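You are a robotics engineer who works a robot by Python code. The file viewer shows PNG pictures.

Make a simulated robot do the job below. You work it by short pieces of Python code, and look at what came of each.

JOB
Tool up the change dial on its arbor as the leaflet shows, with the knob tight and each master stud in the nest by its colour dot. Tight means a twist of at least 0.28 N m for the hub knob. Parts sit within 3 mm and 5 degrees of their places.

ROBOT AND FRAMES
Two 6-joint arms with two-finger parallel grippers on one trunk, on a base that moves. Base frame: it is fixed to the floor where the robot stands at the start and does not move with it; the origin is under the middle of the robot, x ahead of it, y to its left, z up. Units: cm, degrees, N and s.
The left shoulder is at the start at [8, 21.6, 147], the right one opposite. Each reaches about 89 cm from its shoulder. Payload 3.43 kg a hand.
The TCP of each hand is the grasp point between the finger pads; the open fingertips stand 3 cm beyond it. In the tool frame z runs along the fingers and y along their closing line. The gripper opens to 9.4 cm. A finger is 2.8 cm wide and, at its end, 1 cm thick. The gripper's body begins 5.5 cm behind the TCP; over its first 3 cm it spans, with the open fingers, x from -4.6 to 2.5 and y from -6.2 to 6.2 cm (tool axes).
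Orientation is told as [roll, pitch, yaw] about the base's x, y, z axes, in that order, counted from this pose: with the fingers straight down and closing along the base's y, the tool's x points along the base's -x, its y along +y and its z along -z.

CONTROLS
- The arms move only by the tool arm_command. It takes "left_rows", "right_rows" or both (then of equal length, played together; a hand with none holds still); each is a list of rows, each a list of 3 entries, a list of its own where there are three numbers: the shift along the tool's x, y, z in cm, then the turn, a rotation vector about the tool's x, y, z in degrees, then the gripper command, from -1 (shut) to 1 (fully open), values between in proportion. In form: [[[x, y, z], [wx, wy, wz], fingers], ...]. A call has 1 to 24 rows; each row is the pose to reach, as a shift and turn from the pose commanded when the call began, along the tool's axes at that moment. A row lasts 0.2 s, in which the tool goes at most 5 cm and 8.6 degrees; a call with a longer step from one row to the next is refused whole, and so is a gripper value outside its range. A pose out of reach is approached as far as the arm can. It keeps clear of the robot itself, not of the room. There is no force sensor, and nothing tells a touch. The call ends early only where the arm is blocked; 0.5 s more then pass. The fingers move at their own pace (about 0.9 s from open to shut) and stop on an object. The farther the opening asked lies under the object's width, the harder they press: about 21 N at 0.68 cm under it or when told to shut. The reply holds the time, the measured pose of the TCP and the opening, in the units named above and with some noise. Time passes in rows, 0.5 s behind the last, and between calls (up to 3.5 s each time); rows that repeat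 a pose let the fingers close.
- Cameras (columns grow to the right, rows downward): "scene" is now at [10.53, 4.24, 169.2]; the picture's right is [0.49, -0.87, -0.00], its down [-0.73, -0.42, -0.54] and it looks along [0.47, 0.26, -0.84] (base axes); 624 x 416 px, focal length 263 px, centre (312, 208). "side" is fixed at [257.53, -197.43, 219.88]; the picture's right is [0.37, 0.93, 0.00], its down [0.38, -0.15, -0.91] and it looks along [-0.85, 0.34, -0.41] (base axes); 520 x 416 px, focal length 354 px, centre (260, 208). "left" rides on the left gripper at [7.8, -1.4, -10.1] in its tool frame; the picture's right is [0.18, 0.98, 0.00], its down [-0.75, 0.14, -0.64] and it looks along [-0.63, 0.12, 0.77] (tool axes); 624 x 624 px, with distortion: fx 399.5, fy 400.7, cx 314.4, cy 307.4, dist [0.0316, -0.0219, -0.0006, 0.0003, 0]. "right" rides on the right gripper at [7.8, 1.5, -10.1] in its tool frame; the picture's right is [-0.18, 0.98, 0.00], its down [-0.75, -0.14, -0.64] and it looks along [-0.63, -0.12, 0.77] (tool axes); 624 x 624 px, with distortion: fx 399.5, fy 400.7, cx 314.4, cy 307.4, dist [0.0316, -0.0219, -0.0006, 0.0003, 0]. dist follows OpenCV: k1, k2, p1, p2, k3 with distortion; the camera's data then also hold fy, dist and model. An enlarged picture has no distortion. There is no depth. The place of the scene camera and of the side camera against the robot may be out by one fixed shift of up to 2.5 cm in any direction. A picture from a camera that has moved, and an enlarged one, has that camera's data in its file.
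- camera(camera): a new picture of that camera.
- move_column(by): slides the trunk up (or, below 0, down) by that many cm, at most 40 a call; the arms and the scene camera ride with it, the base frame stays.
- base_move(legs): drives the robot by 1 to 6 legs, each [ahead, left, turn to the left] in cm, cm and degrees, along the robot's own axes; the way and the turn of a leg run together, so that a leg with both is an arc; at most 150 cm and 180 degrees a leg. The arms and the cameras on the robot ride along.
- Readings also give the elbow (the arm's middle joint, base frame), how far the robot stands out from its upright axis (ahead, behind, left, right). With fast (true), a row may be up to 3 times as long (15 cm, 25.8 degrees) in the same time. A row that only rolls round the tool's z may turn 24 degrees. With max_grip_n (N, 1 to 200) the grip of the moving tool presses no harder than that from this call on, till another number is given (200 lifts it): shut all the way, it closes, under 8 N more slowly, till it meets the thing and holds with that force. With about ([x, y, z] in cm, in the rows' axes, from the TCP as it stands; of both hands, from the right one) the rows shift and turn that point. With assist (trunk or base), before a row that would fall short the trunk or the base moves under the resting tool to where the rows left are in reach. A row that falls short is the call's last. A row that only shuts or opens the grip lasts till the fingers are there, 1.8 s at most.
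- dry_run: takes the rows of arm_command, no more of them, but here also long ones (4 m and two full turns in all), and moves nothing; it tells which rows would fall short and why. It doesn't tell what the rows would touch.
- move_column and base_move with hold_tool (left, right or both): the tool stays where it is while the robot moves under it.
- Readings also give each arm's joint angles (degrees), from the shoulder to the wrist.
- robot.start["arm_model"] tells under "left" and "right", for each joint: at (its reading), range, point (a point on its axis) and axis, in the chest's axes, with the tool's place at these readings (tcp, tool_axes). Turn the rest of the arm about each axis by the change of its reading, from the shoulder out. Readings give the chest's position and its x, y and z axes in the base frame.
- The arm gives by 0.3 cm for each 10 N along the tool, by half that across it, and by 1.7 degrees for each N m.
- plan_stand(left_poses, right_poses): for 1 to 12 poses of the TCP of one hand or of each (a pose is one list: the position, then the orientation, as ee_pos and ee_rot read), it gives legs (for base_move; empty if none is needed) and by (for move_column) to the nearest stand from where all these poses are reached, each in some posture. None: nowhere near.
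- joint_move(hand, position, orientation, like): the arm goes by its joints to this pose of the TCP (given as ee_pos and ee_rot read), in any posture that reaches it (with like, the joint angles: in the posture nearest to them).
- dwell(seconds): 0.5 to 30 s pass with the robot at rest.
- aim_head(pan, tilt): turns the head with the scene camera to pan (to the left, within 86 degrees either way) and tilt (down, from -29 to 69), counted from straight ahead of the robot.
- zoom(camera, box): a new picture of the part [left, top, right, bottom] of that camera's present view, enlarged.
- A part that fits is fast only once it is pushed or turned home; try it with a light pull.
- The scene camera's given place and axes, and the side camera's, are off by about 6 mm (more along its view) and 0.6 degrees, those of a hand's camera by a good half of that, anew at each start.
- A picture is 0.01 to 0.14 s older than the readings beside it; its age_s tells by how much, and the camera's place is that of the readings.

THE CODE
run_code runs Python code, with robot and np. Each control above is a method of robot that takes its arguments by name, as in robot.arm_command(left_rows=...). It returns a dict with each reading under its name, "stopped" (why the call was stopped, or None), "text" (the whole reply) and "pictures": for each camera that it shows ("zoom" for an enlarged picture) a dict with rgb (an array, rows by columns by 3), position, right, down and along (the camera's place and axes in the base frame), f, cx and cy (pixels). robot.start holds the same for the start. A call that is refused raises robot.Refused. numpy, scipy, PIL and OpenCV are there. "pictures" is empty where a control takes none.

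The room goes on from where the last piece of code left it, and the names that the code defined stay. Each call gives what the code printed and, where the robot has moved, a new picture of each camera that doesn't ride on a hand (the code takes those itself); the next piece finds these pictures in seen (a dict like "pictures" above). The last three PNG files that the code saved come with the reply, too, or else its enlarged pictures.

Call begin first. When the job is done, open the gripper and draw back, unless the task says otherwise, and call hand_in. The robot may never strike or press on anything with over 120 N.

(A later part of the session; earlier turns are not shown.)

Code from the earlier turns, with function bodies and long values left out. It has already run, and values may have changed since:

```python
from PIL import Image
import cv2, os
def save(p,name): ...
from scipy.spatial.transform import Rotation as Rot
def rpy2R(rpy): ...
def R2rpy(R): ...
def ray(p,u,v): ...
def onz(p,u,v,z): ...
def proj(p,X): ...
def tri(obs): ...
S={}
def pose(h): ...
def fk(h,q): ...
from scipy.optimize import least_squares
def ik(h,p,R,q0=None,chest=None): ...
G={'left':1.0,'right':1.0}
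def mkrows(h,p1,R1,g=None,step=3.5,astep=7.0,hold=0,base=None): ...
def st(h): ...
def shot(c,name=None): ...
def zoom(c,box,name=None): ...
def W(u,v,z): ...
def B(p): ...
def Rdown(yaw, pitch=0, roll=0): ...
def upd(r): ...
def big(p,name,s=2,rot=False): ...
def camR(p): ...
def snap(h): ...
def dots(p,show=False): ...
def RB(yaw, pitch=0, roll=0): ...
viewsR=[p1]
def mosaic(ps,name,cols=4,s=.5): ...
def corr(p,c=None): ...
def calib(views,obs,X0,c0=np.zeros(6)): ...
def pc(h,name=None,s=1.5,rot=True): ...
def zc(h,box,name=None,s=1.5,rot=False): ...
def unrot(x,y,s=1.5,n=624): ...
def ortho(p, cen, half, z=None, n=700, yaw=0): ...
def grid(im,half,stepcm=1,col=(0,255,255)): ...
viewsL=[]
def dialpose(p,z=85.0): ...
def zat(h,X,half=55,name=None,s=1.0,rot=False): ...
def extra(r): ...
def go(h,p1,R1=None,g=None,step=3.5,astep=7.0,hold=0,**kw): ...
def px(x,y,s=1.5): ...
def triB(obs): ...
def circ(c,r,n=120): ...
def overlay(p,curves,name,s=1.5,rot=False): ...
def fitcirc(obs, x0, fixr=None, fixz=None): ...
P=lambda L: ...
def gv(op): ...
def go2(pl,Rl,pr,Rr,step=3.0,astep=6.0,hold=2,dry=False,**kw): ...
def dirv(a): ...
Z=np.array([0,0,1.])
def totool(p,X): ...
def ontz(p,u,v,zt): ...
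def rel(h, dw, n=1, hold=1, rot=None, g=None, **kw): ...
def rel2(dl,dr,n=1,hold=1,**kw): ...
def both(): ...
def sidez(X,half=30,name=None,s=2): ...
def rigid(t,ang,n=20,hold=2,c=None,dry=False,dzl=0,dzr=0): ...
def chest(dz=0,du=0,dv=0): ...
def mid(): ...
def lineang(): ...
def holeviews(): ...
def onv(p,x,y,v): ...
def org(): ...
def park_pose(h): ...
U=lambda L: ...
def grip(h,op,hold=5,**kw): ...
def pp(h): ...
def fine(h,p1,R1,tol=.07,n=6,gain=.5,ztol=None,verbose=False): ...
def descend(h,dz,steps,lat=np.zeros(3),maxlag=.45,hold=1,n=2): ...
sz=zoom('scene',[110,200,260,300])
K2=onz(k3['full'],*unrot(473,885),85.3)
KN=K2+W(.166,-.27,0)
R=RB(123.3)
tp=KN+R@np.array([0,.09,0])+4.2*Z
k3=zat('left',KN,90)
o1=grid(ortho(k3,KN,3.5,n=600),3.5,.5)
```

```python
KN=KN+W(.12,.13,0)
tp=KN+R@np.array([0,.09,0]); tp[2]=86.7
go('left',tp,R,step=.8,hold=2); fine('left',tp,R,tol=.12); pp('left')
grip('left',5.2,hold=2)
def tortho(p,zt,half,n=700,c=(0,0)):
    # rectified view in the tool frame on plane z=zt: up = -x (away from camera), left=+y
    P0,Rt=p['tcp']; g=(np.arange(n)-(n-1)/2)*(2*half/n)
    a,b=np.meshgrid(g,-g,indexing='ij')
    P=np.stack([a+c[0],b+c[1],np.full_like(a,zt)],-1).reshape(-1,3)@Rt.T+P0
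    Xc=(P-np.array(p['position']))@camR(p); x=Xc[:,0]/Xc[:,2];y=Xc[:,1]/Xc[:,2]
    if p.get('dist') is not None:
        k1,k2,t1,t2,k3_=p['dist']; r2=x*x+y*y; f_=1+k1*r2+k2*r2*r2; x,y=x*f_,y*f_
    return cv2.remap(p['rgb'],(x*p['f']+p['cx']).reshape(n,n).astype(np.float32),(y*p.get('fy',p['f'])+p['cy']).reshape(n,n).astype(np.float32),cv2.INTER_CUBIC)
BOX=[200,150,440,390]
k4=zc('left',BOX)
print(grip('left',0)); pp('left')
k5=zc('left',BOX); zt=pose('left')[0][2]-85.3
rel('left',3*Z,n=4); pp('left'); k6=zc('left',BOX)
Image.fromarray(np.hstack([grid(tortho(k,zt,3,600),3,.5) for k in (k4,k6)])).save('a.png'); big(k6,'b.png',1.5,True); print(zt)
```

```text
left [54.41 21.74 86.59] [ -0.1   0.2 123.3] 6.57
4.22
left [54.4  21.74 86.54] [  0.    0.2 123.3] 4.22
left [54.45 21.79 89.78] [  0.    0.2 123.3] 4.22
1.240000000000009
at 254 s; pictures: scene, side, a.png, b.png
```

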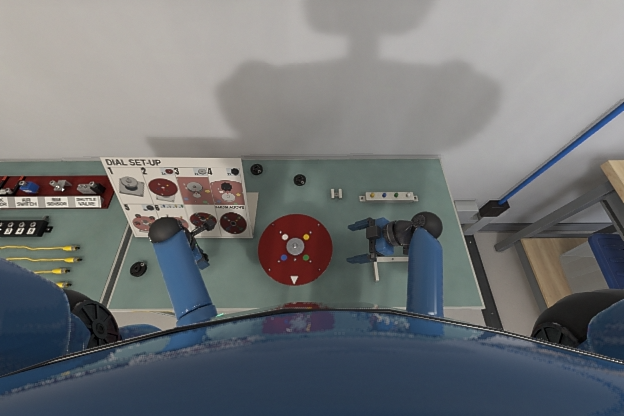

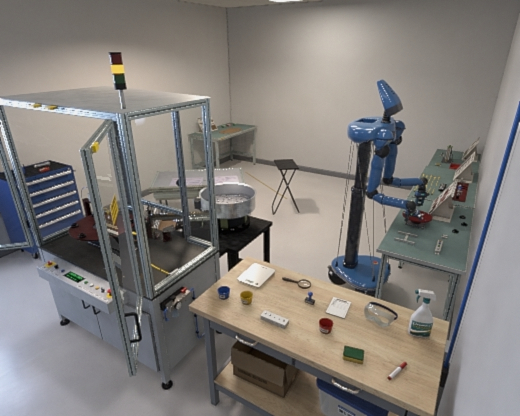

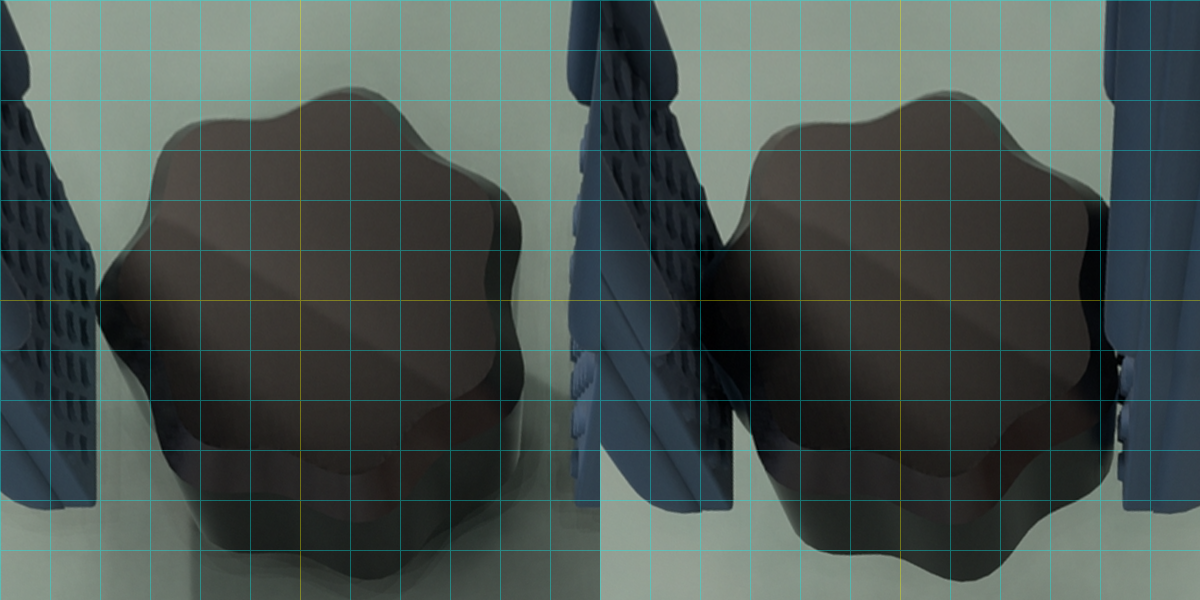

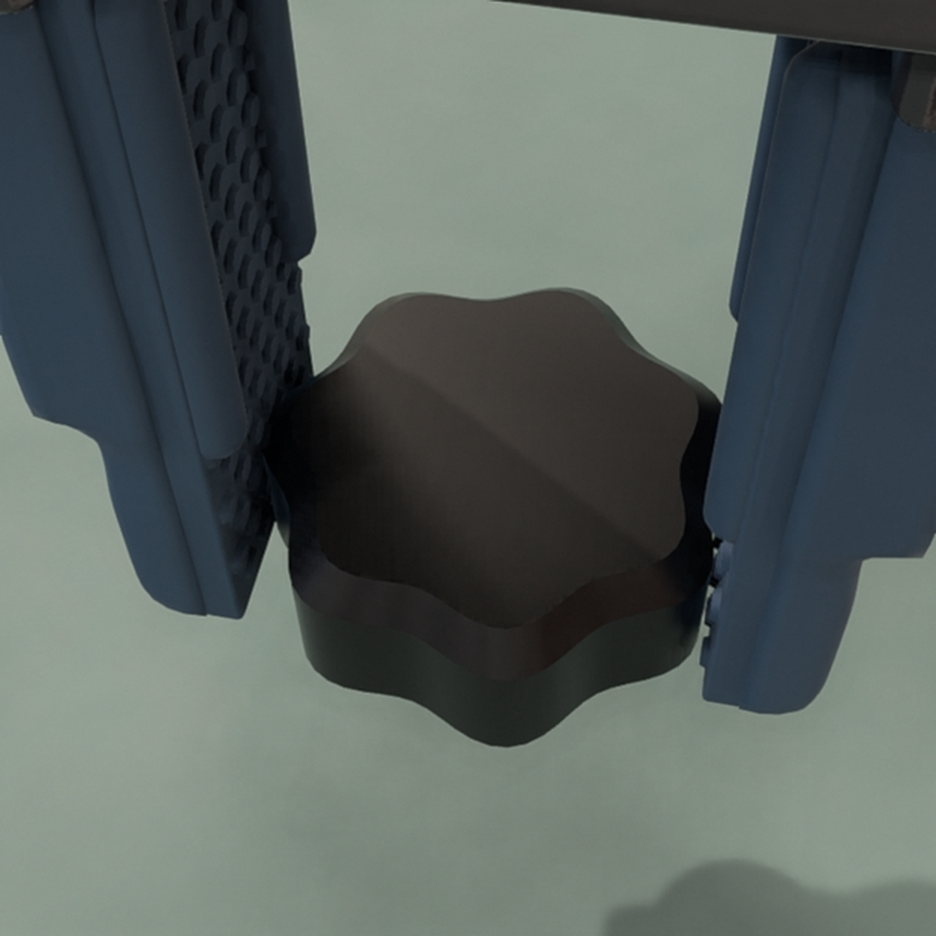

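```python
kh=np.array([-.13,-.03,0]); R=RB(123.3)
ST=W(58.05,-8.5,91.5)
tp=ST-R@kh; tp[2]=97.4
print(ik('left',tp,R))
p=pose('left')[0].copy(); p[2]=97.6
go('left',p,R,step=2); go('left',tp,R,step=2.5,hold=2); tp[2]=96.5; go('left',tp,R,step=.5,hold=1); fine('left',tp,R,tol=.1); pp('left')
ob=zat('right',W(58,-8.5,92),52,'a.png',1.5,True)
a=pc('left','b.png'); print(dialpose(a,89.7))
```

```text
(array([ -26.27,   -1.79,    0.  ,  108.83,   -0.  , -107.05,  149.56]), True)
  miss left 0.55 0.0 left joints allow a turn about the tool's z of: [320.0, -20.0] [-25.9, -1.3, 0.0, 108.2, 0.0, -106.9, 149.2]
left [58.05 -8.67 96.43] [  0.    0.  123.3] 4.22
{'green': array([ 54.37, -12.  ,  89.7 ])}
at 260 s; pictures: scene, side, a.png, b.png
```

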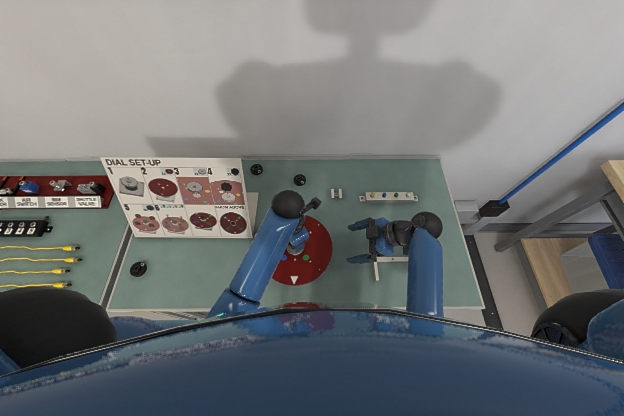

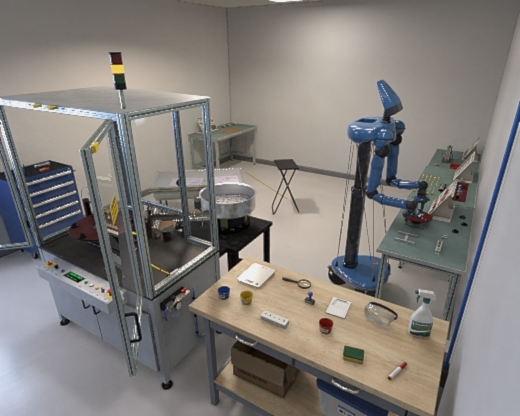

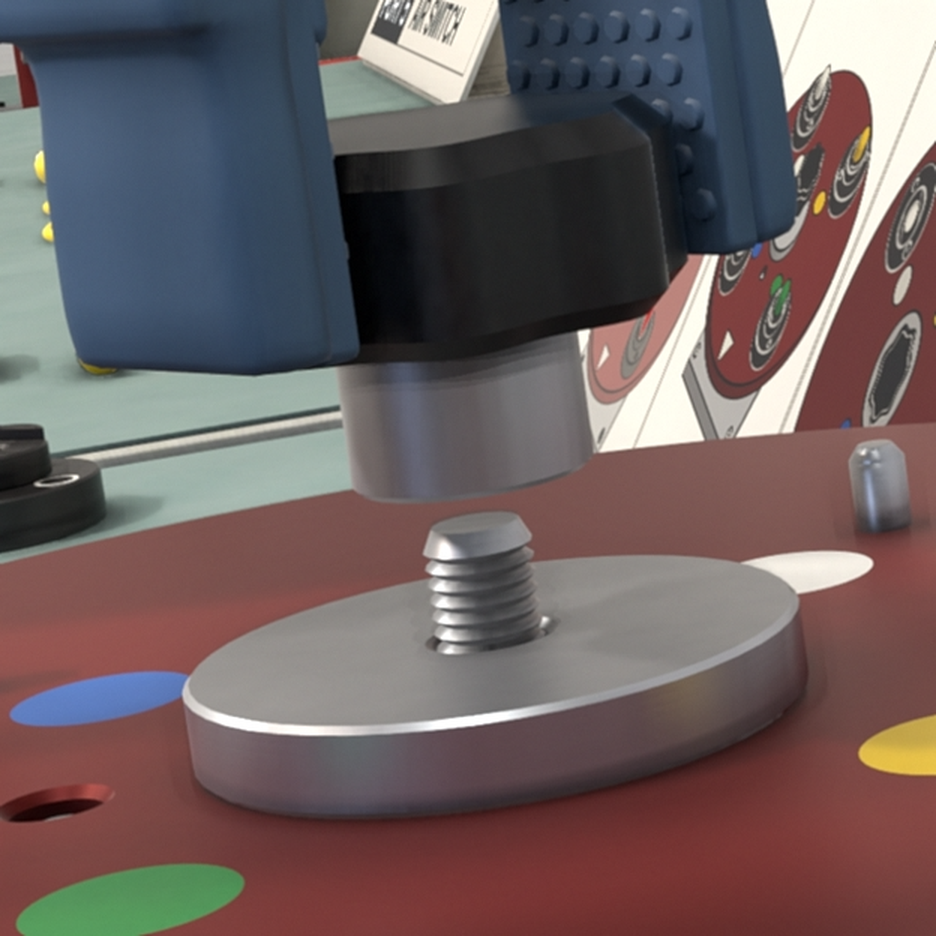

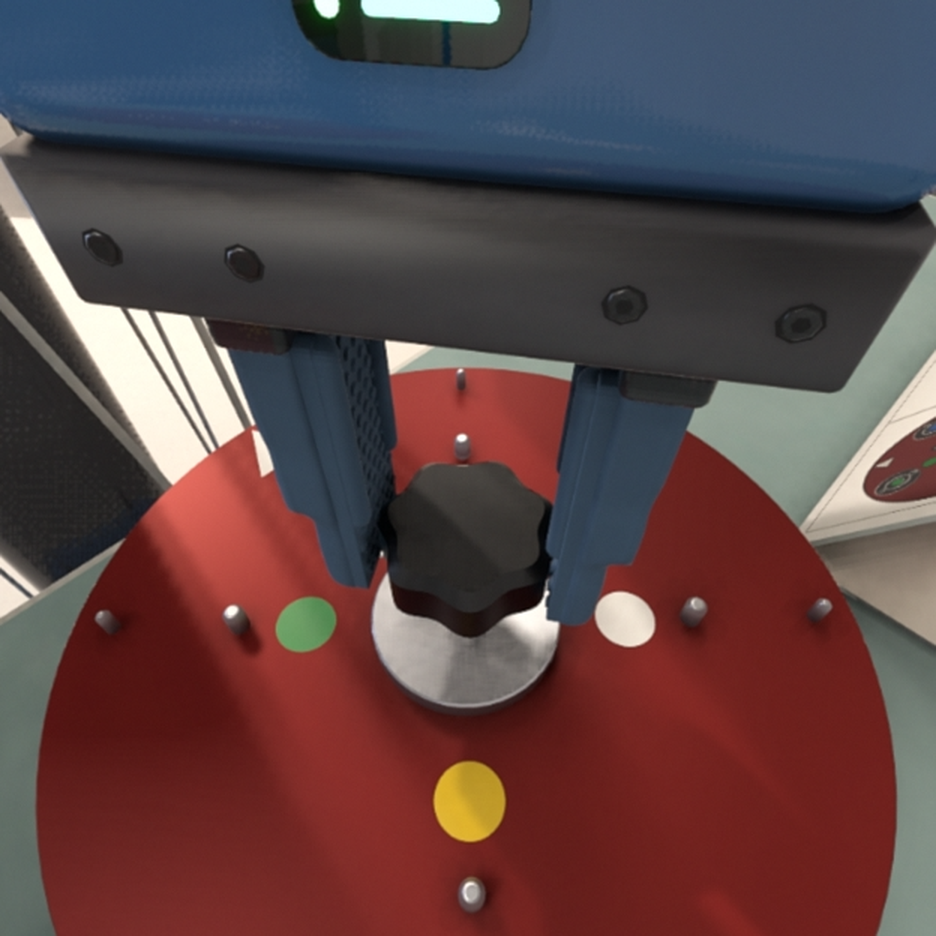

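```python
DANG={'white':45.6,'blue':135.6,'green':-134.4,'yellow':-44.4}
DZ=89.7; DCEN=W(58.0,-8.5,DZ)
def dot_at(p,X,k):
    im=ortho(p,X,1.6,n=160).astype(np.float32)
    r,g,b=im[...,0],im[...,1],im[...,2]; s=r+g+b+1
    if k=='white': m=(g/s>.27)&(b/s>.25)&(s>250)
    if k=='yellow': m=(g/s>.32)&(b/s<.2)&(s>120)
    if k=='blue': m=(b/s>.46)&(s>90)&(r/s<.22)
    if k=='green': m=(g/s>.43)&(s>60)
    n,lab,stt,cen=cv2.connectedComponentsWithStats(m.astype(np.uint8))
    if n<2: return None
    i=1+np.argmax(stt[1:,4]); 
    cnt=max(cv2.findContours((lab==i).astype(np.uint8),cv2.RETR_EXTERNAL,cv2.CHAIN_APPROX_NONE)[0],key=len)[:,0,:].astype(float)
    if len(cnt)<60: return None
    f=lambda x: np.hypot(*(cnt-x[:2]).T)-x[2]
    s_=least_squares(lambda x:np.r_[f(x),(x[2]-45.5)*1.0],[*cen[i],45.5],loss='cauchy',f_scale=.7)
    good=np.abs(f(s_.x))<1.5
    if good.sum()<150: return None
    return X+W(-(s_.x[1]-79.5)*.02,-(s_.x[0]-79.5)*.02,0),s_.x[2]*.02,int(good.sum())
def dialfit(p,z=None,c0=None,verbose=True):
    z=DZ if z is None else z; c0=(DCEN if c0 is None else c0).copy(); c0[2]=z
    Pm=[];Pd=[];ks=[]
    for k,an in DANG.items():
        r=dot_at(p,c0+4.9*dirv(an),k)
        if r is not None: Pm.append(4.9*dirv(an)[:2]); Pd.append(r[0][:2]); ks.append((k,round(r[1],2),r[2]))
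    if len(Pm)==0: return None
    Pm=np.array(Pm)@[1,1j];Pd=np.array(Pd)@[1,1j]
    if len(Pm)==1: s=1+0j
    else: s=((Pd-Pd.mean())*np.conj(Pm-Pm.mean())).sum()/(np.abs(Pm-Pm.mean())**2).sum()
    c=Pd.mean()-s*Pm.mean(); c=np.array([c.real,c.imag,z])
    # scale error -> height error
    o=np.array(p['position']); c2=o+(c-o)/abs(s)
    if verbose: print('dial',B(c),'scale',round(abs(s),4),'rot',round(np.degrees(np.angle(s)),2),'pnp',B(c2),ks)
    return c,np.degrees(np.angle(s)),c2
c,_,c2=dialfit(a); print(totool(a,c),totool(a,c2))
```

```text
dial [57.87 -8.44 89.7 ] scale 1.0044 rot -0.49 pnp [57.89 -8.46 89.77] [('white', np.float64(0.93), 267), ('green', np.float64(0.78), 151), ('yellow', np.float64(0.92), 261)]
[-0.3   0.03  6.73] [-0.26  0.02  6.66]
at 260 s; pictures: none, as the robot has not moved
```

```python
lag=descend('left',1.2,5,lat=W(-.02,.06,0),maxlag=.3)
ob=zat('right',W(58,-8.5,92),52,'a.png',1.5,True)
```

```text
[58.08 -8.62 96.17] lag -0.02 [  0.   -0.1 123.3] 4.22
   [57.95 -8.61 95.84] lag -0.11 [  0.    0.  123.3] 4.22
   [58.05 -8.47 95.7 ] lag -0.01 [  0.    0.  123.3] 4.22
   [57.98 -8.59 95.52] lag 0.05 [  0.1   0.  123.3] 4.22
   [57.97 -8.59 95.52] lag 0.29 [  0.1   0.  123.3] 4.22
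at 263 s; pictures: scene, side, a.png
```

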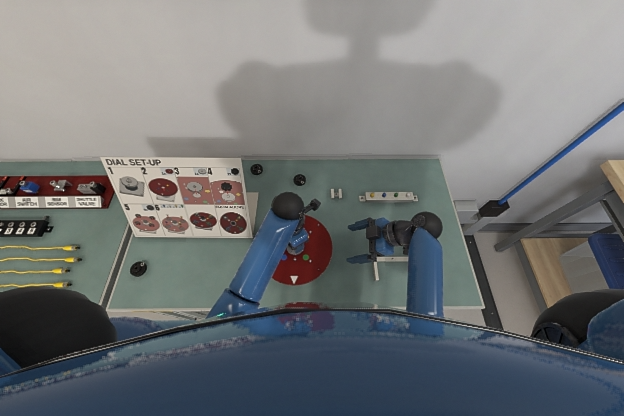

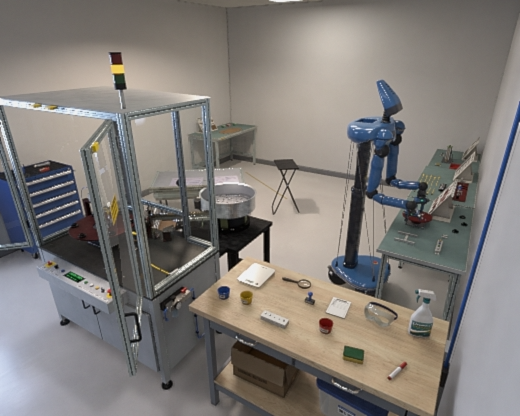

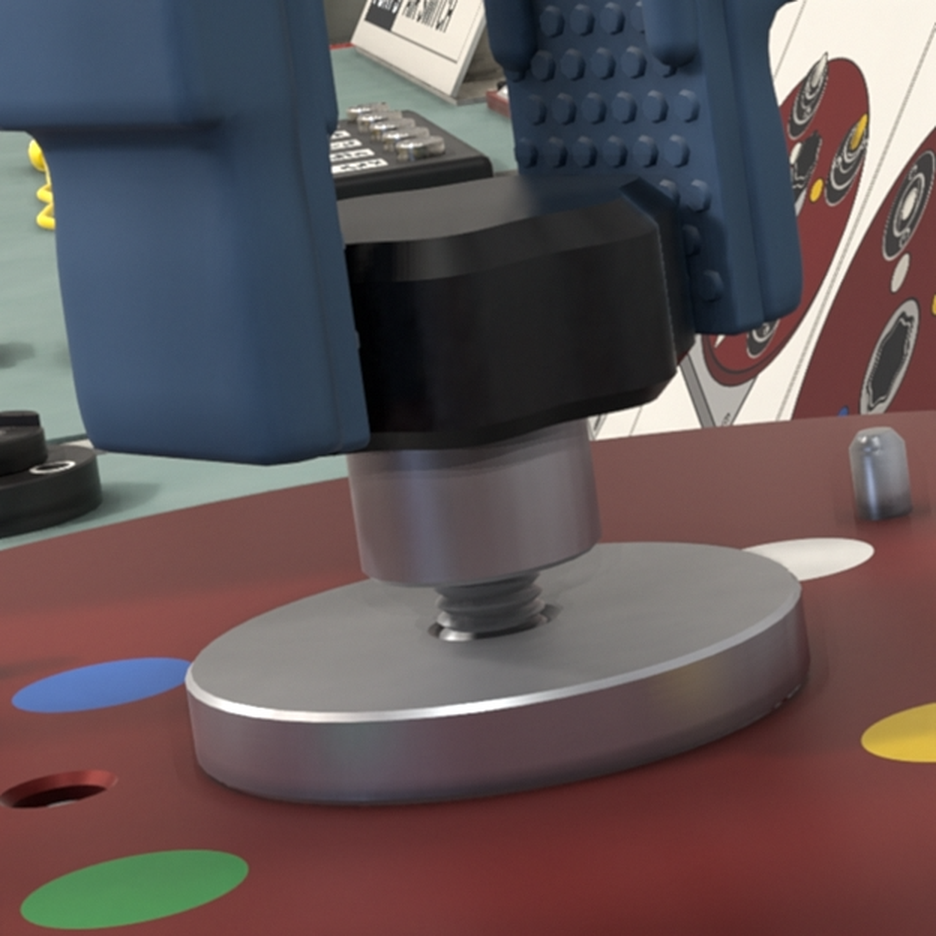

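```python
def yawB(h):
    R=pose(h)[1]; d=B(-R[:,0]); return float(np.degrees(np.arctan2(d[1],d[0])))
def wrap(a): return (a+180)%360-180
LOBE=360/7
def screw(h,ang,dz=0,per=8.5,hold=1):
    n=int(np.ceil(abs(ang)/per)); y0=yawB(h); z0=pose(h)[0][2]
    rows=[[[0,0,dz*(i+1)/n],[0,0,ang*(i+1)/n],G[h]] for i in range(n)]
    r=upd(robot.arm_command(**{h+'_rows':rows+[rows[-1]]*hold}))
    lag=wrap(yawB(h)-(y0-ang))
    print('  turn',round(ang,1),'lag',round(lag,2),'pos',B(pose(h)[0]),'rot',S[h+'_ee_rot'][:2],'open',S[h+'_opening'],'q7',S[h+'_joint angles'][6],extra(r) if 'short' in r['text'] or r.get('stopped') else '')
    return lag
for k in range(6):
    lag=screw('left',LOBE,.15/7)
    if abs(lag)>1.2: break
ob=zat('right',W(58,-8.5,92),52,'a.png',1.5,True)
k7=zc('left',BOX); Image.fromarray(np.hstack([grid(tortho(k,zt,3,600),3,.5) for k in (k6,k7)])).save('b.png')
```

```text
turn 51.4 lag 0.33 pos [57.95 -8.6  95.5 ] rot [0.1, 0.0] open 4.22 q7 98.3 
  turn 51.4 lag -0.07 pos [57.93 -8.58 95.48] rot [0.2, 0.0] open 4.22 q7 46.9 
  turn 51.4 lag 0.13 pos [57.95 -8.54 95.56] rot [0.1, 0.1] open 4.22 q7 -4.3 
  turn 51.4 lag 0.03 pos [57.98 -8.52 95.54] rot [0.0, 0.1] open 4.22 q7 -55.8 
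  turn 51.4 lag -0.07 pos [58.01 -8.53 95.52] rot [-0.1, 0.0] open 4.22 q7 -107.3 
  turn 51.4 lag 0.03 pos [57.94 -8.5  95.47] rot [-0.1, 0.0] open 4.22 q7 -158.8
at 274 s; pictures: scene, side, a.png, b.png
```

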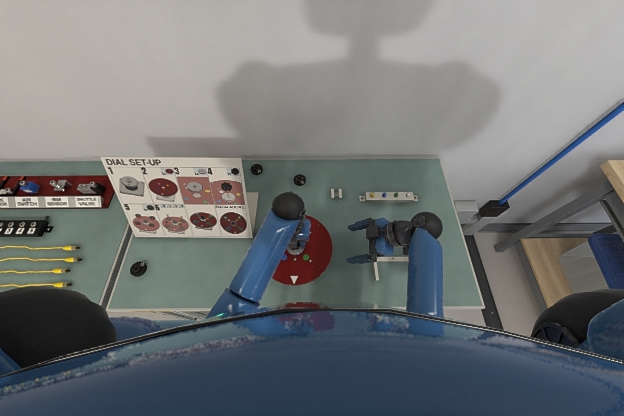

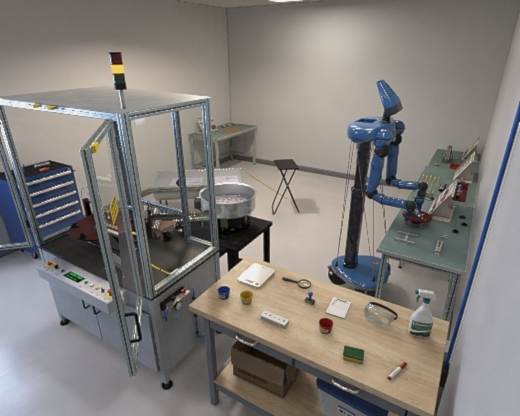

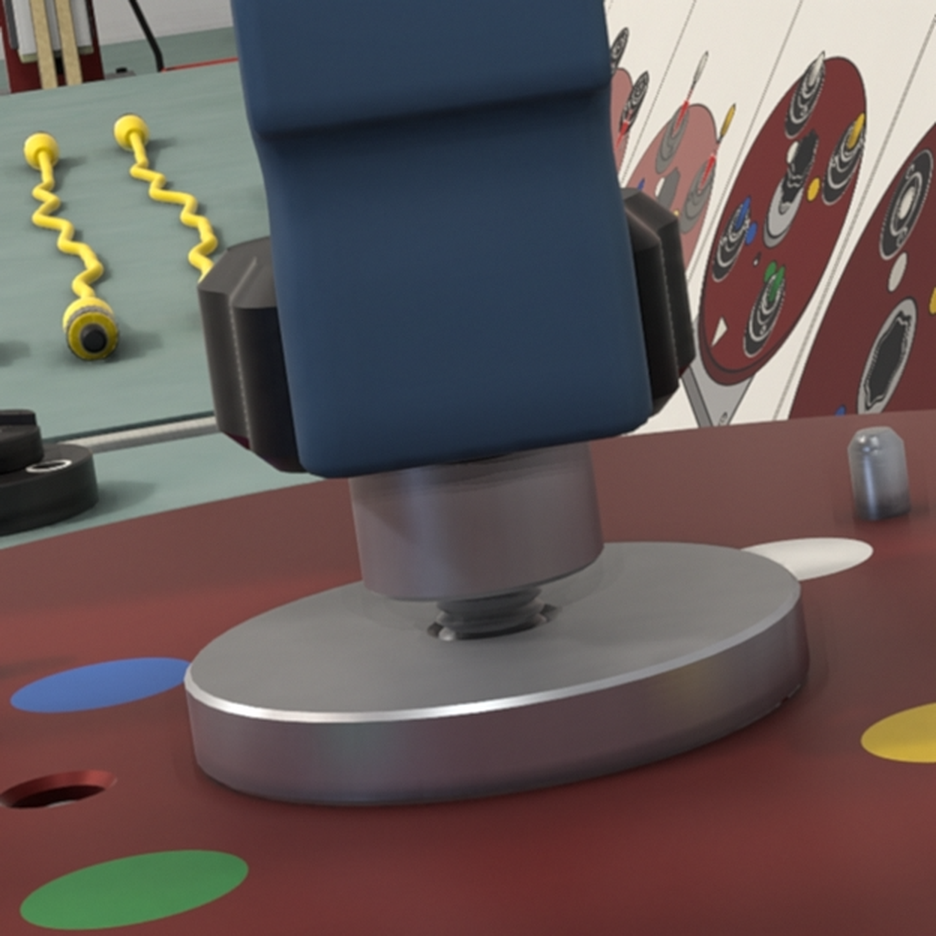

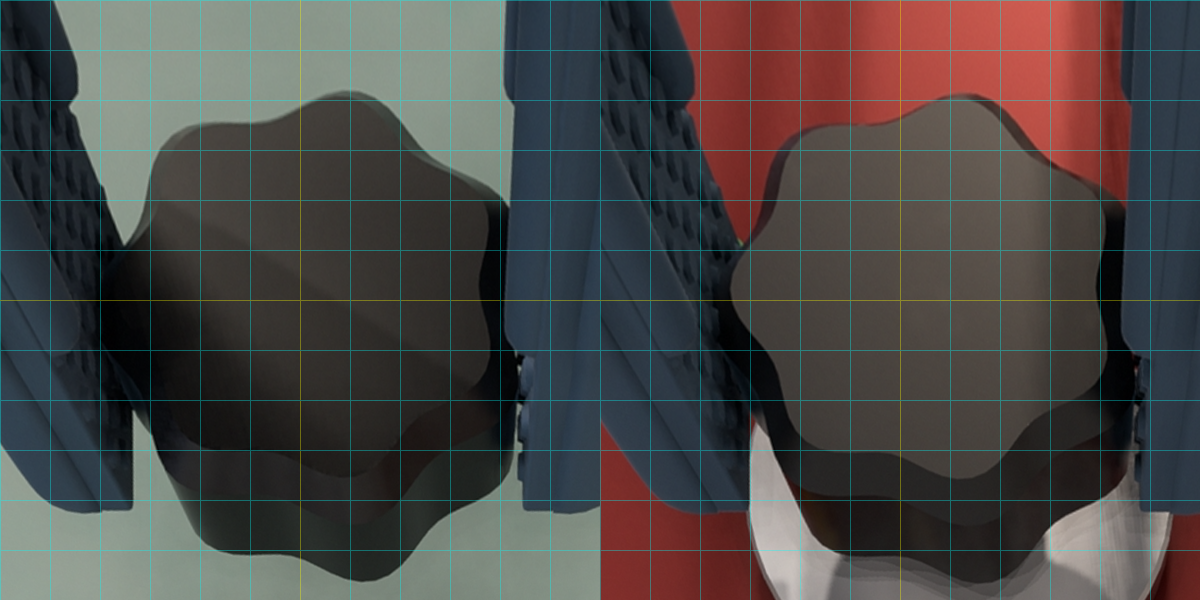

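```python
def roll(h,ang,per=17.2):
    n=int(np.ceil(abs(ang)/per))
    rows=[[[0,0,0],[0,0,ang*(i+1)/n],G[h]] for i in range(n)]
    return upd(robot.arm_command(**{h+'_rows':rows}))
def regrip(yaw,z):
    rel('left',.25*Z,hold=0); grip('left',6.2,hold=4)
    y=yawB('left'); tot=(yaw-y)%360
    roll('left',-tot/2); roll('left',-tot/2)
    R=RB(yaw); tp=KC-R@np.array([0,-.08,0]); tp[2]=z
    fine('left',tp,R,tol=.1,n=4); pp('left')
    grip('left',4.8,hold=1); grip('left',0,hold=4); pp('left')
KC=W(57.96,-8.54,0)
tight=False
for s_ in range(2):
    regrip(123.3,95.4-.13*s_)
    rel('left',-.15*Z,hold=0)
    for k in range(6):
        lag=screw('left',LOBE,.15/7,hold=0)
        if abs(lag)>1.2: tight=True; break
    if tight: break
ob=zat('right',W(58,-8.5,92),52,'a.png',1.5,True)
```

```text
left [57.85 -8.61 95.49] [ -0.1   0.1 123.4] 6.2
left [57.97 -8.59 95.43] [ -0.3  -0.1 123.3] 4.21
  turn 51.4 lag 0.23 pos [57.95 -8.59 95.41] rot [-0.3, -0.2] open 4.21 q7 98.7 
  turn 51.4 lag -0.07 pos [57.93 -8.56 95.38] rot [-0.1, 0.0] open 4.21 q7 46.9 
  turn 51.4 lag 0.03 pos [57.97 -8.47 95.37] rot [0.1, -0.2] open 4.21 q7 -4.5 
  turn 51.4 lag 0.13 pos [58.01 -8.46 95.35] rot [0.0, 0.1] open 4.21 q7 -55.8 
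  turn 51.4 lag -0.07 pos [58.03 -8.48 95.33] rot [-0.2, 0.1] open 4.21 q7 -107.4 
  turn 51.4 lag -0.07 pos [57.9  -8.54 95.29] rot [0.0, 0.1] open 4.21 q7 -158.8 
left [57.86 -8.63 95.3 ] [  0.   -0.1 123.1] 6.2
left [58.04 -8.43 95.4 ] [ -0.2  -0.2 123.3] 4.19
  turn 51.4 lag 0.23 pos [58.   -8.41 95.38] rot [-0.3, -0.2] open 4.19 q7 98.3 
  turn 51.4 lag 0.03 pos [57.96 -8.7  95.25] rot [-0.2, -0.1] open 4.19 q7 46.8 
  turn 51.4 lag -0.07 pos [57.95 -8.67 95.21] rot [0.1, -0.3] open 4.19 q7 -4.6 
  turn 51.4 lag -0.07 pos [57.98 -8.5  95.26] rot [0.2, -0.1] open 4.19 q7 -56.1 
  turn 51.4 lag 0.13 pos [58.01 -8.52 95.24] rot [0.2, 0.1] open 4.19 q7 -107.5 
  turn 51.4 lag 0.03 pos [58.04 -8.49 95.12] rot [0.3, 0.2] open 4.19 q7 -159.0
at 315 s; pictures: scene, side, a.png
```

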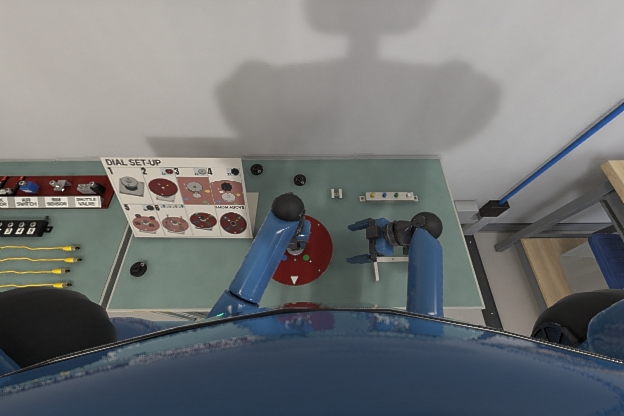

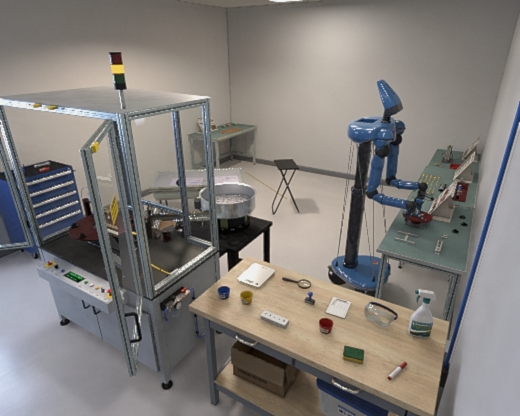

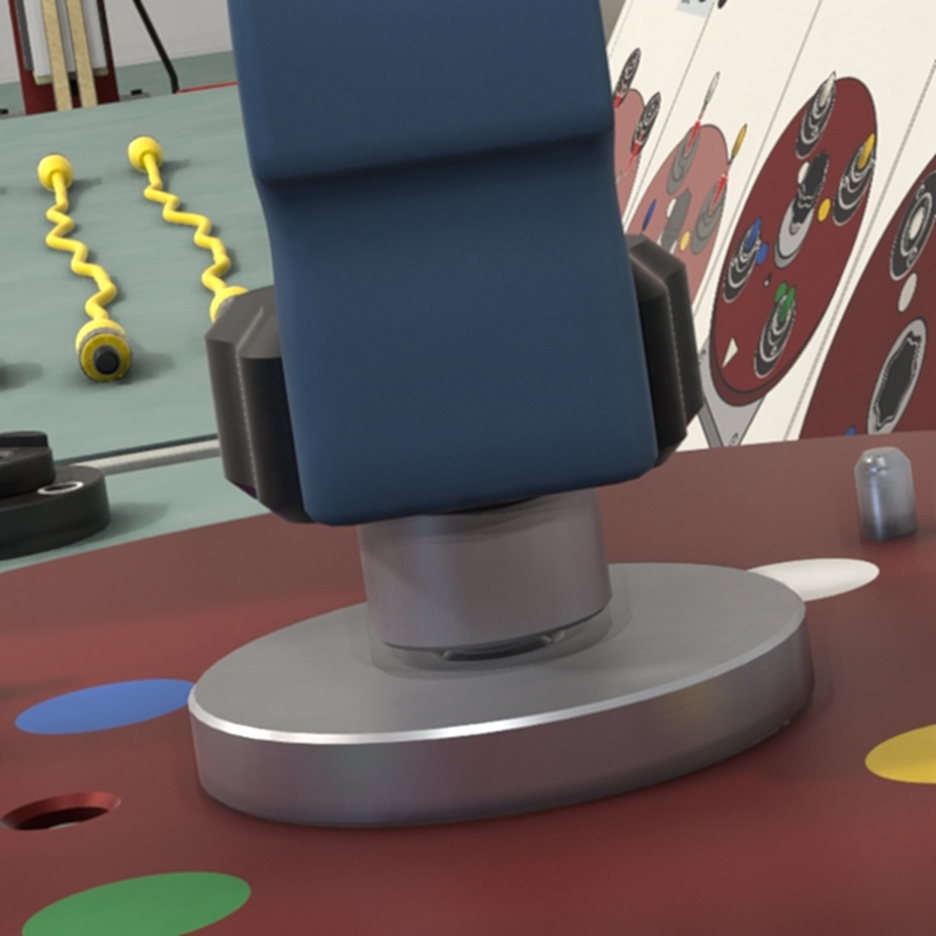

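```python
def stroke(total,stepang,lim=1.0):
    cum=0; o0=S['left_opening']; n=int(round(total/stepang))
    for k in range(n):
        cum+=screw('left',stepang,.15*stepang/360,hold=0)
        if cum>lim or S['left_opening']>o0+.05: print('resistance, cum lag',cum); return True
    return False
regrip(123.3,95.1)
tight=stroke(6*LOBE,LOBE/2)
ob=zat('right',W(58,-8.5,92),52,'a.png',1.5,True)
```

```text
left [57.83 -8.55 95.19] [ -0.2   0.2 123.2] 6.21
left [58.03 -8.49 95.03] [ -0.3   0.1 123.4] 4.22
  turn 25.7 lag 0.01 pos [58.03 -8.49 95.02] rot [-0.3, 0.1] open 4.22 q7 124.0 
  turn 25.7 lag -0.29 pos [58.03 -8.48 95.01] rot [-0.3, 0.0] open 4.22 q7 98.1 
  turn 25.7 lag 0.31 pos [58.03 -8.48 95.  ] rot [-0.3, -0.1] open 4.22 q7 72.6 
  turn 25.7 lag -0.09 pos [58.02 -8.48 94.99] rot [-0.2, -0.3] open 4.22 q7 46.8 
  turn 25.7 lag 0.01 pos [58.02 -8.47 94.98] rot [-0.2, -0.3] open 4.22 q7 21.1 
  turn 25.7 lag -0.39 pos [58.02 -8.46 95.03] rot [-0.2, -0.1] open 4.22 q7 -5.1 
  turn 25.7 lag 0.21 pos [58.03 -8.47 95.02] rot [0.0, -0.1] open 4.22 q7 -30.6 
  turn 25.7 lag 0.11 pos [58.03 -8.46 95.01] rot [-0.1, -0.1] open 4.22 q7 -56.2 
  turn 25.7 lag -0.09 pos [58.04 -8.46 95.  ] rot [0.0, -0.1] open 4.22 q7 -81.9 
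  turn 25.7 lag 0.11 pos [58.05 -8.47 94.99] rot [-0.1, 0.0] open 4.22 q7 -107.6 
  turn 25.7 lag 0.01 pos [58.05 -8.47 94.98] rot [-0.2, -0.2] open 4.22 q7 -133.3 
  turn 25.7 lag -0.19 pos [57.95 -8.51 94.94] rot [-0.1, -0.1] open 4.22 q7 -159.0
at 339 s; pictures: scene, side, a.png
```

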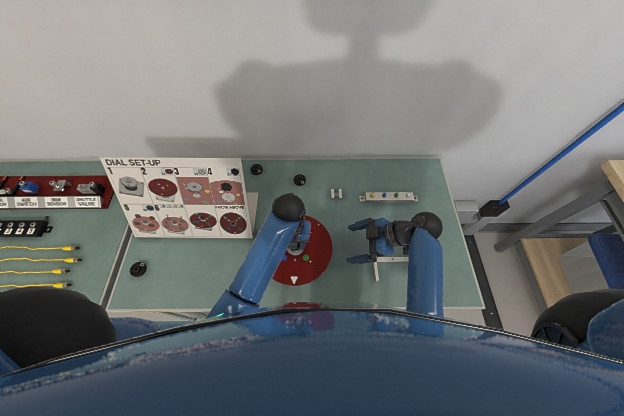

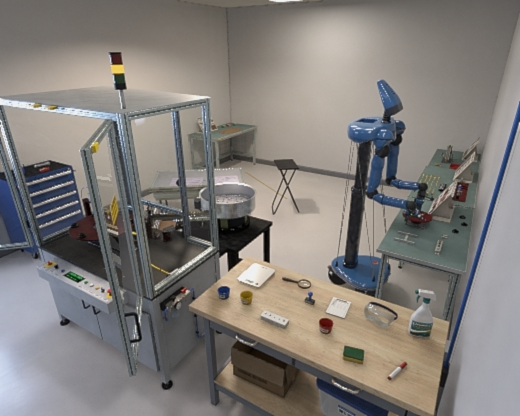

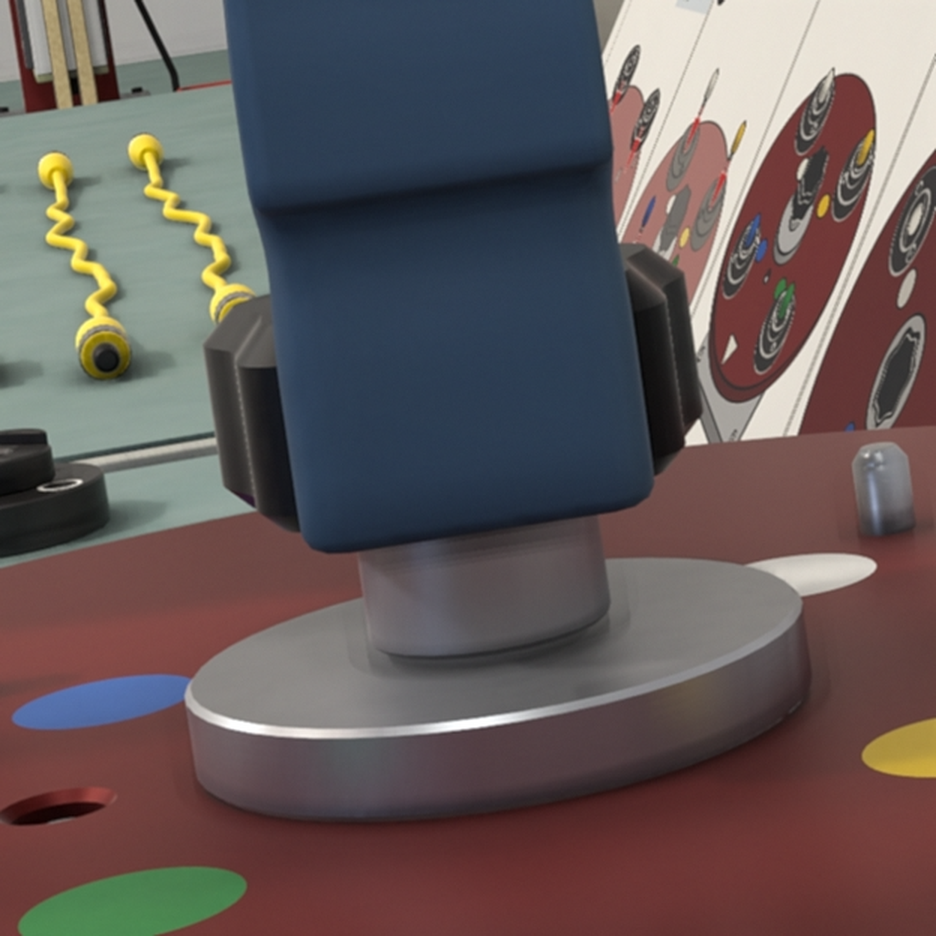

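```python
regrip(123.3,95.05)
k8=zc('left',BOX)
tight=stroke(6*LOBE,LOBE/4,lim=.7)
ob=zat('right',W(58,-8.5,92),52,'a.png',1.5,True)
k9=zc('left',BOX); Image.fromarray(np.hstack([grid(tortho(k,zt,3,600),3,.5) for k in (k8,k9)])).save('b.png')
```

```text
left [57.92 -8.64 95.  ] [  0.   -0.1 123.1] 6.21
left [58.   -8.59 94.92] [ -0.2  -0.1 123.1] 4.2
  turn 12.9 lag -0.04 pos [57.97 -8.6  94.92] rot [-0.3, -0.2] open 4.2 q7 136.8 
  turn 12.9 lag -0.04 pos [57.95 -8.61 94.91] rot [-0.2, -0.1] open 4.2 q7 123.9 
  turn 12.9 lag 0.06 pos [57.93 -8.6  94.91] rot [-0.2, -0.1] open 4.2 q7 111.0 
  turn 12.9 lag 0.06 pos [57.91 -8.75 94.94] rot [-0.2, 0.0] open 4.2 q7 98.2 
  turn 12.9 lag -0.04 pos [57.89 -8.74 94.94] rot [-0.2, -0.1] open 4.2 q7 85.4 
  turn 12.9 lag 0.16 pos [57.87 -8.72 94.93] rot [-0.2, 0.0] open 4.2 q7 72.7 
  turn 12.9 lag -0.14 pos [57.74 -8.55 94.86] rot [-0.3, -0.1] open 4.2 q7 59.6 
  turn 12.9 lag 0.36 pos [57.73 -8.53 94.85] rot [-0.3, -0.1] open 4.2 q7 47.1 
  turn 12.9 lag -0.44 pos [57.72 -8.51 94.85] rot [-0.3, -0.1] open 4.2 q7 33.8 
  turn 12.9 lag 0.06 pos [57.72 -8.49 94.84] rot [-0.2, -0.1] open 4.2 q7 20.9 
  turn 12.9 lag 0.16 pos [57.87 -8.43 94.96] rot [-0.1, -0.2] open 4.2 q7 8.2 
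  turn 12.9 lag 0.06 pos [57.88 -8.41 94.96] rot [0.0, -0.1] open 4.2 q7 -4.6 
  turn 12.9 lag -0.04 pos [57.89 -8.39 94.95] rot [-0.1, -0.1] open 4.2 q7 -17.6 
  turn 12.9 lag -0.04 pos [57.86 -8.52 94.88] rot [-0.1, -0.1] open 4.2 q7 -30.5 
  turn 12.9 lag 0.06 pos [57.88 -8.51 94.87] rot [-0.2, 0.1] open 4.2 q7 -43.4 
  turn 12.9 lag 0.06 pos [57.9  -8.5  94.87] rot [0.0, 0.0] open 4.2 q7 -56.0 
  turn 12.9 lag 0.46 pos [57.92 -8.51 94.87] rot [0.1, 0.2] open 4.2 q7 -68.4 
  turn 12.9 lag -0.04 pos [57.99 -8.51 94.82] rot [0.0, 0.2] open 4.2 q7 -81.3 
  turn 12.9 lag 0.36 pos [58.   -8.53 94.81] rot [0.0, 0.5] open 4.2 q7 -93.8 
resistance, cum lag 0.9857142857143231
at 364 s; pictures: scene, side, a.png, b.png
```

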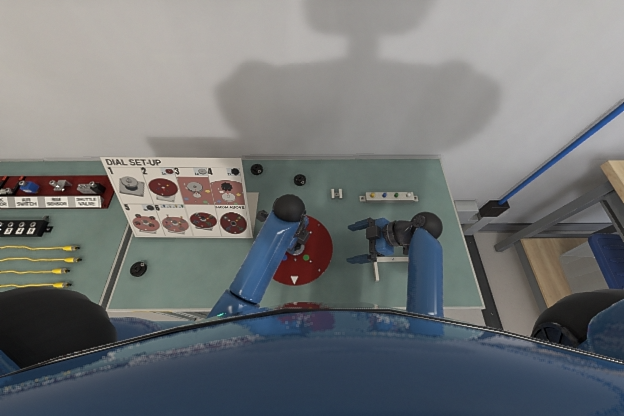

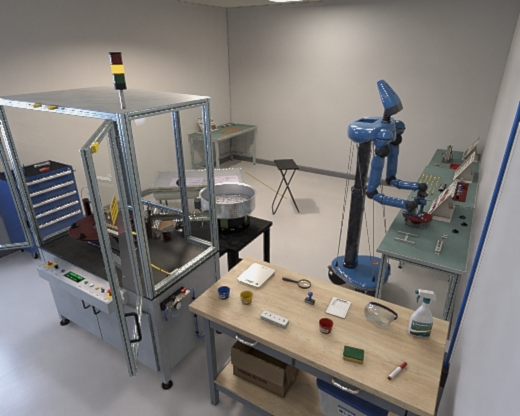

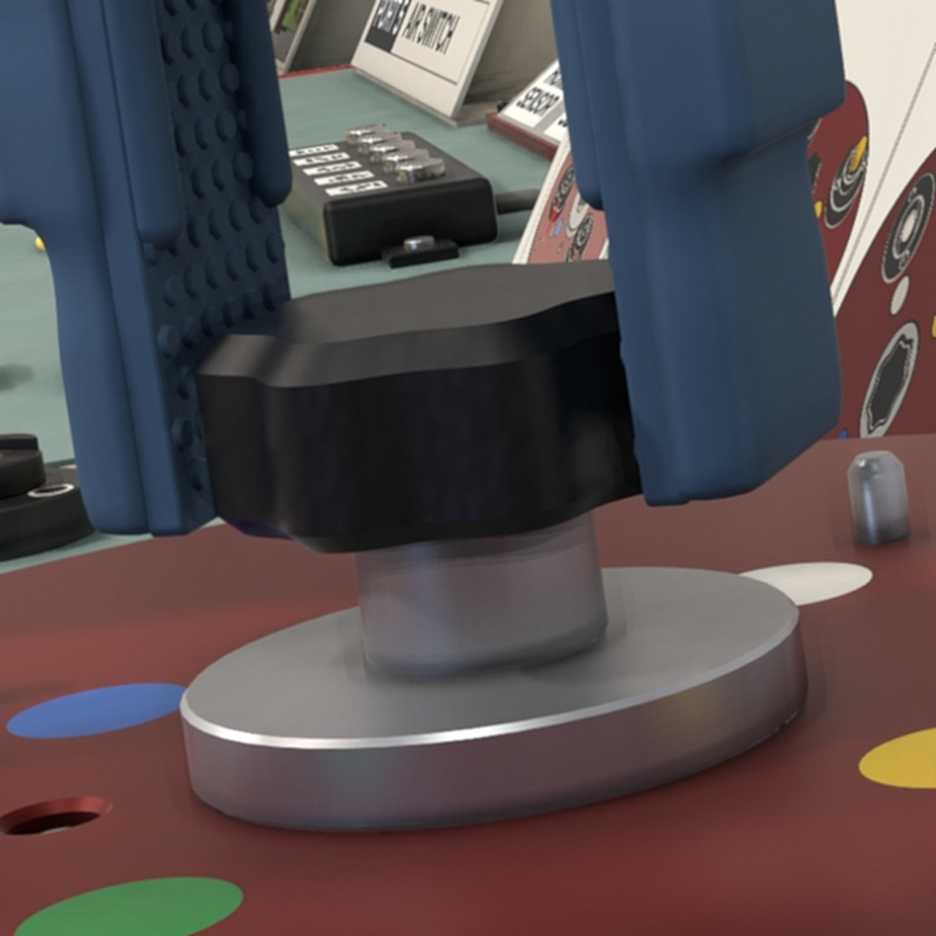

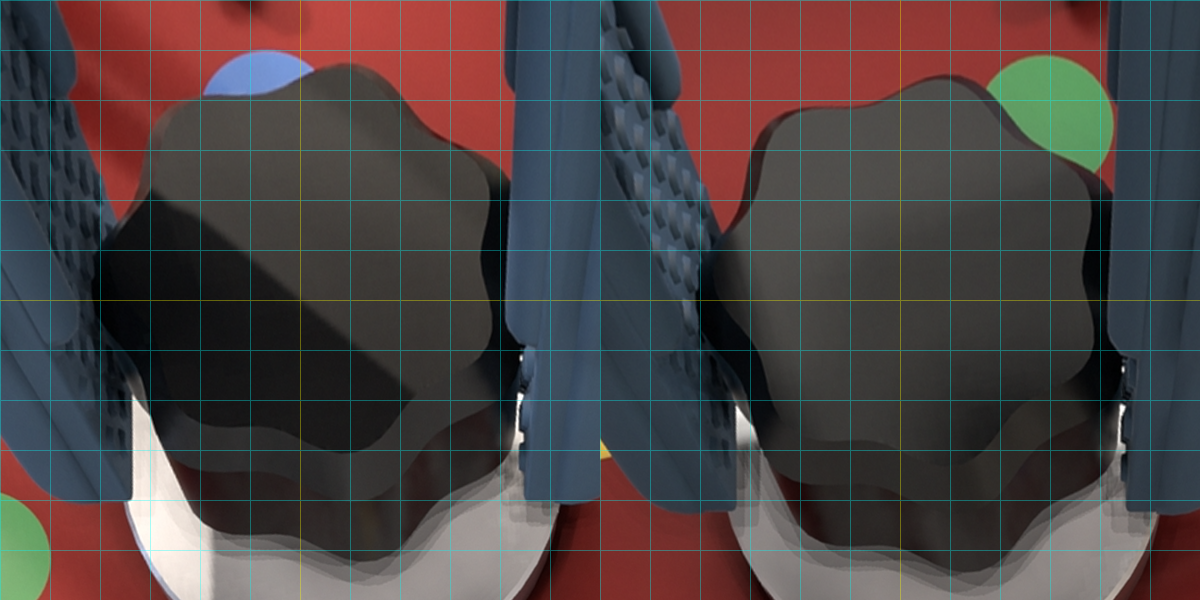

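```python
# derive the tool pose from the camera's own data, so that it is of the same instant
CT={}
for h,vs in(('left',viewsL),('right',viewsR)):
    ps_=[v['tcp'][1].T@(np.array(v['position'])-v['tcp'][0]) for v in vs]
    Rs=Rot.from_matrix([v['tcp'][1].T@camR(v) for v in vs]).mean().as_matrix()
    CT[h]=(np.median(ps_,0),Rs); print(h,CT[h][0],np.std(ps_,0))
def tcpof(p,h):
    raw=p.get('raw',p); U_,_,Vt=np.linalg.svd(camR(raw)); R=(U_@Vt)@CT[h][1].T
    return np.array(raw['position'])-R@CT[h][0],R
def snap(h):
    p=shot(h); p['h']=h; p['tcp']=tcpof(p,h); return p
def zc(h,box,name=None,s=1.5,rot=False):
    p=zoom(h,box); p['h']=h; p['tcp']=tcpof(p,h); p=corr(p)
    if name: big(p,name,s,rot)
    return p
cum=.99; ks=[zc('left',BOX)]
for k in range(5):
    cum+=screw('left',4,0,hold=1); ks.append(zc('left',BOX)); print('cum',round(cum,2))
    if cum>1.5 or S['left_opening']>4.25: break
Image.fromarray(np.hstack([grid(tortho(k,zt,3,600),3,.5) for k in (ks[0],ks[-1])])).save('b.png')
```

```text
left [  7.82  -1.43 -10.16] [0.11 0.08 0.07]
right [  7.72   1.46 -10.13] [0.11 0.09 0.09]
  turn 4 lag -0.1 pos [58.01 -8.54 94.81] rot [-0.1, 0.3] open 4.21 q7 -98.1 
cum 0.89
  turn 4 lag 0.2 pos [58.01 -8.55 94.81] rot [-0.1, 0.5] open 4.21 q7 -101.6 
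cum 1.09
  turn 4 lag -0.2 pos [58.01 -8.56 94.81] rot [0.0, 0.4] open 4.21 q7 -105.9 
cum 0.89
  turn 4 lag 0.0 pos [58.01 -8.58 94.81] rot [-0.2, 0.4] open 4.22 q7 -109.8 
cum 0.89
  turn 4 lag 0.4 pos [57.99 -8.58 94.81] rot [-0.2, 0.3] open 4.21 q7 -113.5 
cum 1.29
at 367 s; pictures: scene, side, b.png
```

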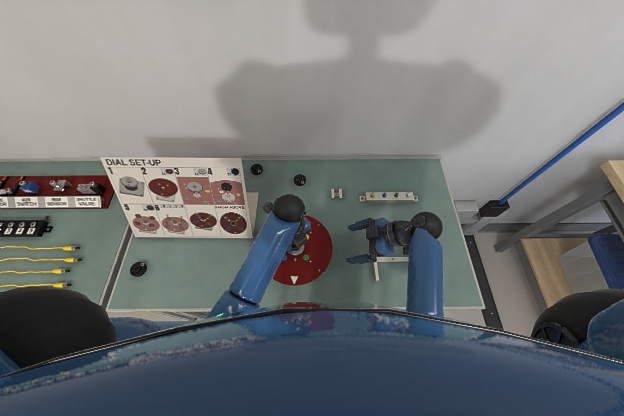

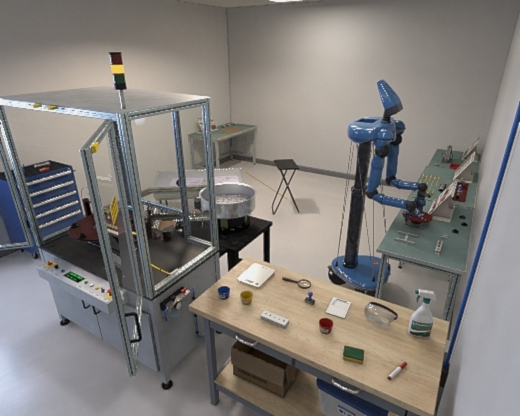

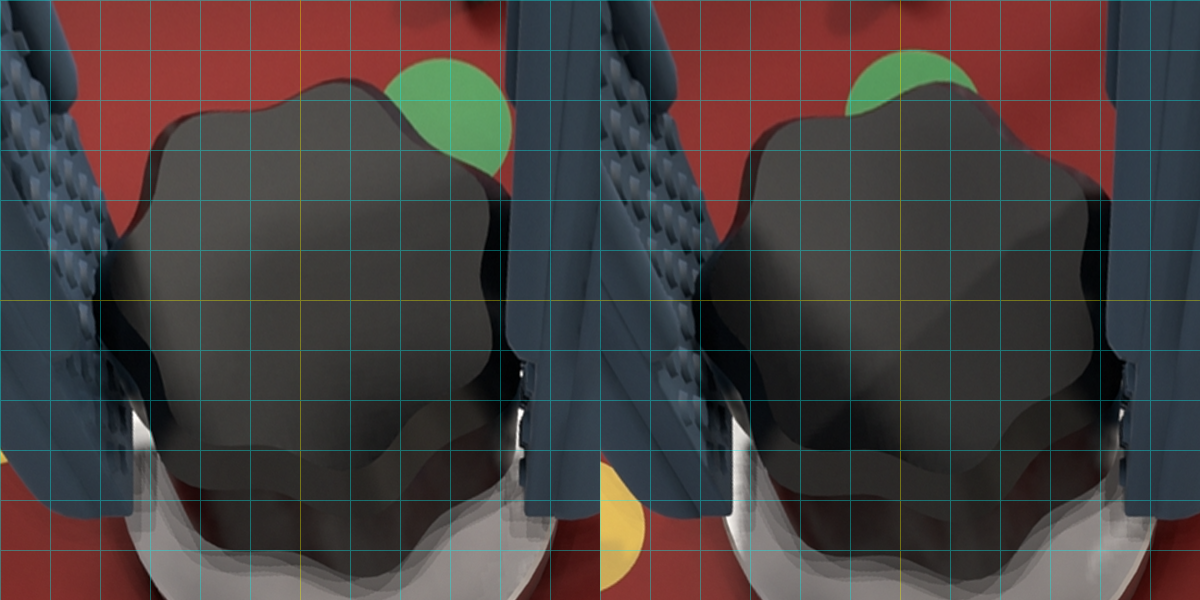

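```python
def yawP(h):
    p=snap(h); d=B(-p['tcp'][1][:,0]); return float(np.degrees(np.arctan2(d[1],d[0]))),p
def avg(h,n=4):
    ys=[];yp=[];ps_=[];pq=[]
    for i in range(n):
        upd(robot.dwell(seconds=.5)); ys.append(yawB(h)); y,p=yawP(h); yp.append(y); ps_.append(pose(h)[0]); pq.append(p['tcp'][0])
    print('yaw',np.round(ys,2),np.round(yp,2),'q7',S[h+'_joint angles'][6],B(np.mean(ps_,0)),B(np.mean(pq,0))); return np.mean(yp)
print(yawB('left'))
y1=avg('left'); a1=pc('left'); d1=dialfit(a1)
grip('left',6.2,hold=4); print(yawB('left'))
y2=avg('left'); a2=pc('left'); d2=dialfit(a2)
print('spring-back',y1-y2,'->',(y1-y2)/1.7,'Nm')
```

```text
-139.9
yaw [-140.1 -140.4 -140.5 -140.5] [-140.22 -140.44 -140.53 -140.56] q7 -114.1 [57.99 -8.58 94.81] [57.82 -8.5  94.85]
dial [57.77 -8.63 89.7 ] scale 1.0224 rot -0.2 pnp [57.88 -8.49 90.05] [('white', np.float64(0.93), 265), ('blue', np.float64(0.78), 158), ('yellow', np.float64(0.89), 241)]
-141.1
yaw [-141.1 -141.  -141.  -141.2] [-141. -141. -141. -141.] q7 -114.4 [57.87 -8.65 94.88] [57.77 -8.74 94.8 ]
dial [57.74 -8.61 89.7 ] scale 1.025 rot 0.21 pnp [57.87 -8.46 90.08] [('white', np.float64(0.93), 262), ('yellow', np.float64(0.88), 152)]
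spring-back 0.5654950658412758 -> 0.3326441563772211 Nm
at 372 s; pictures: scene, side
```

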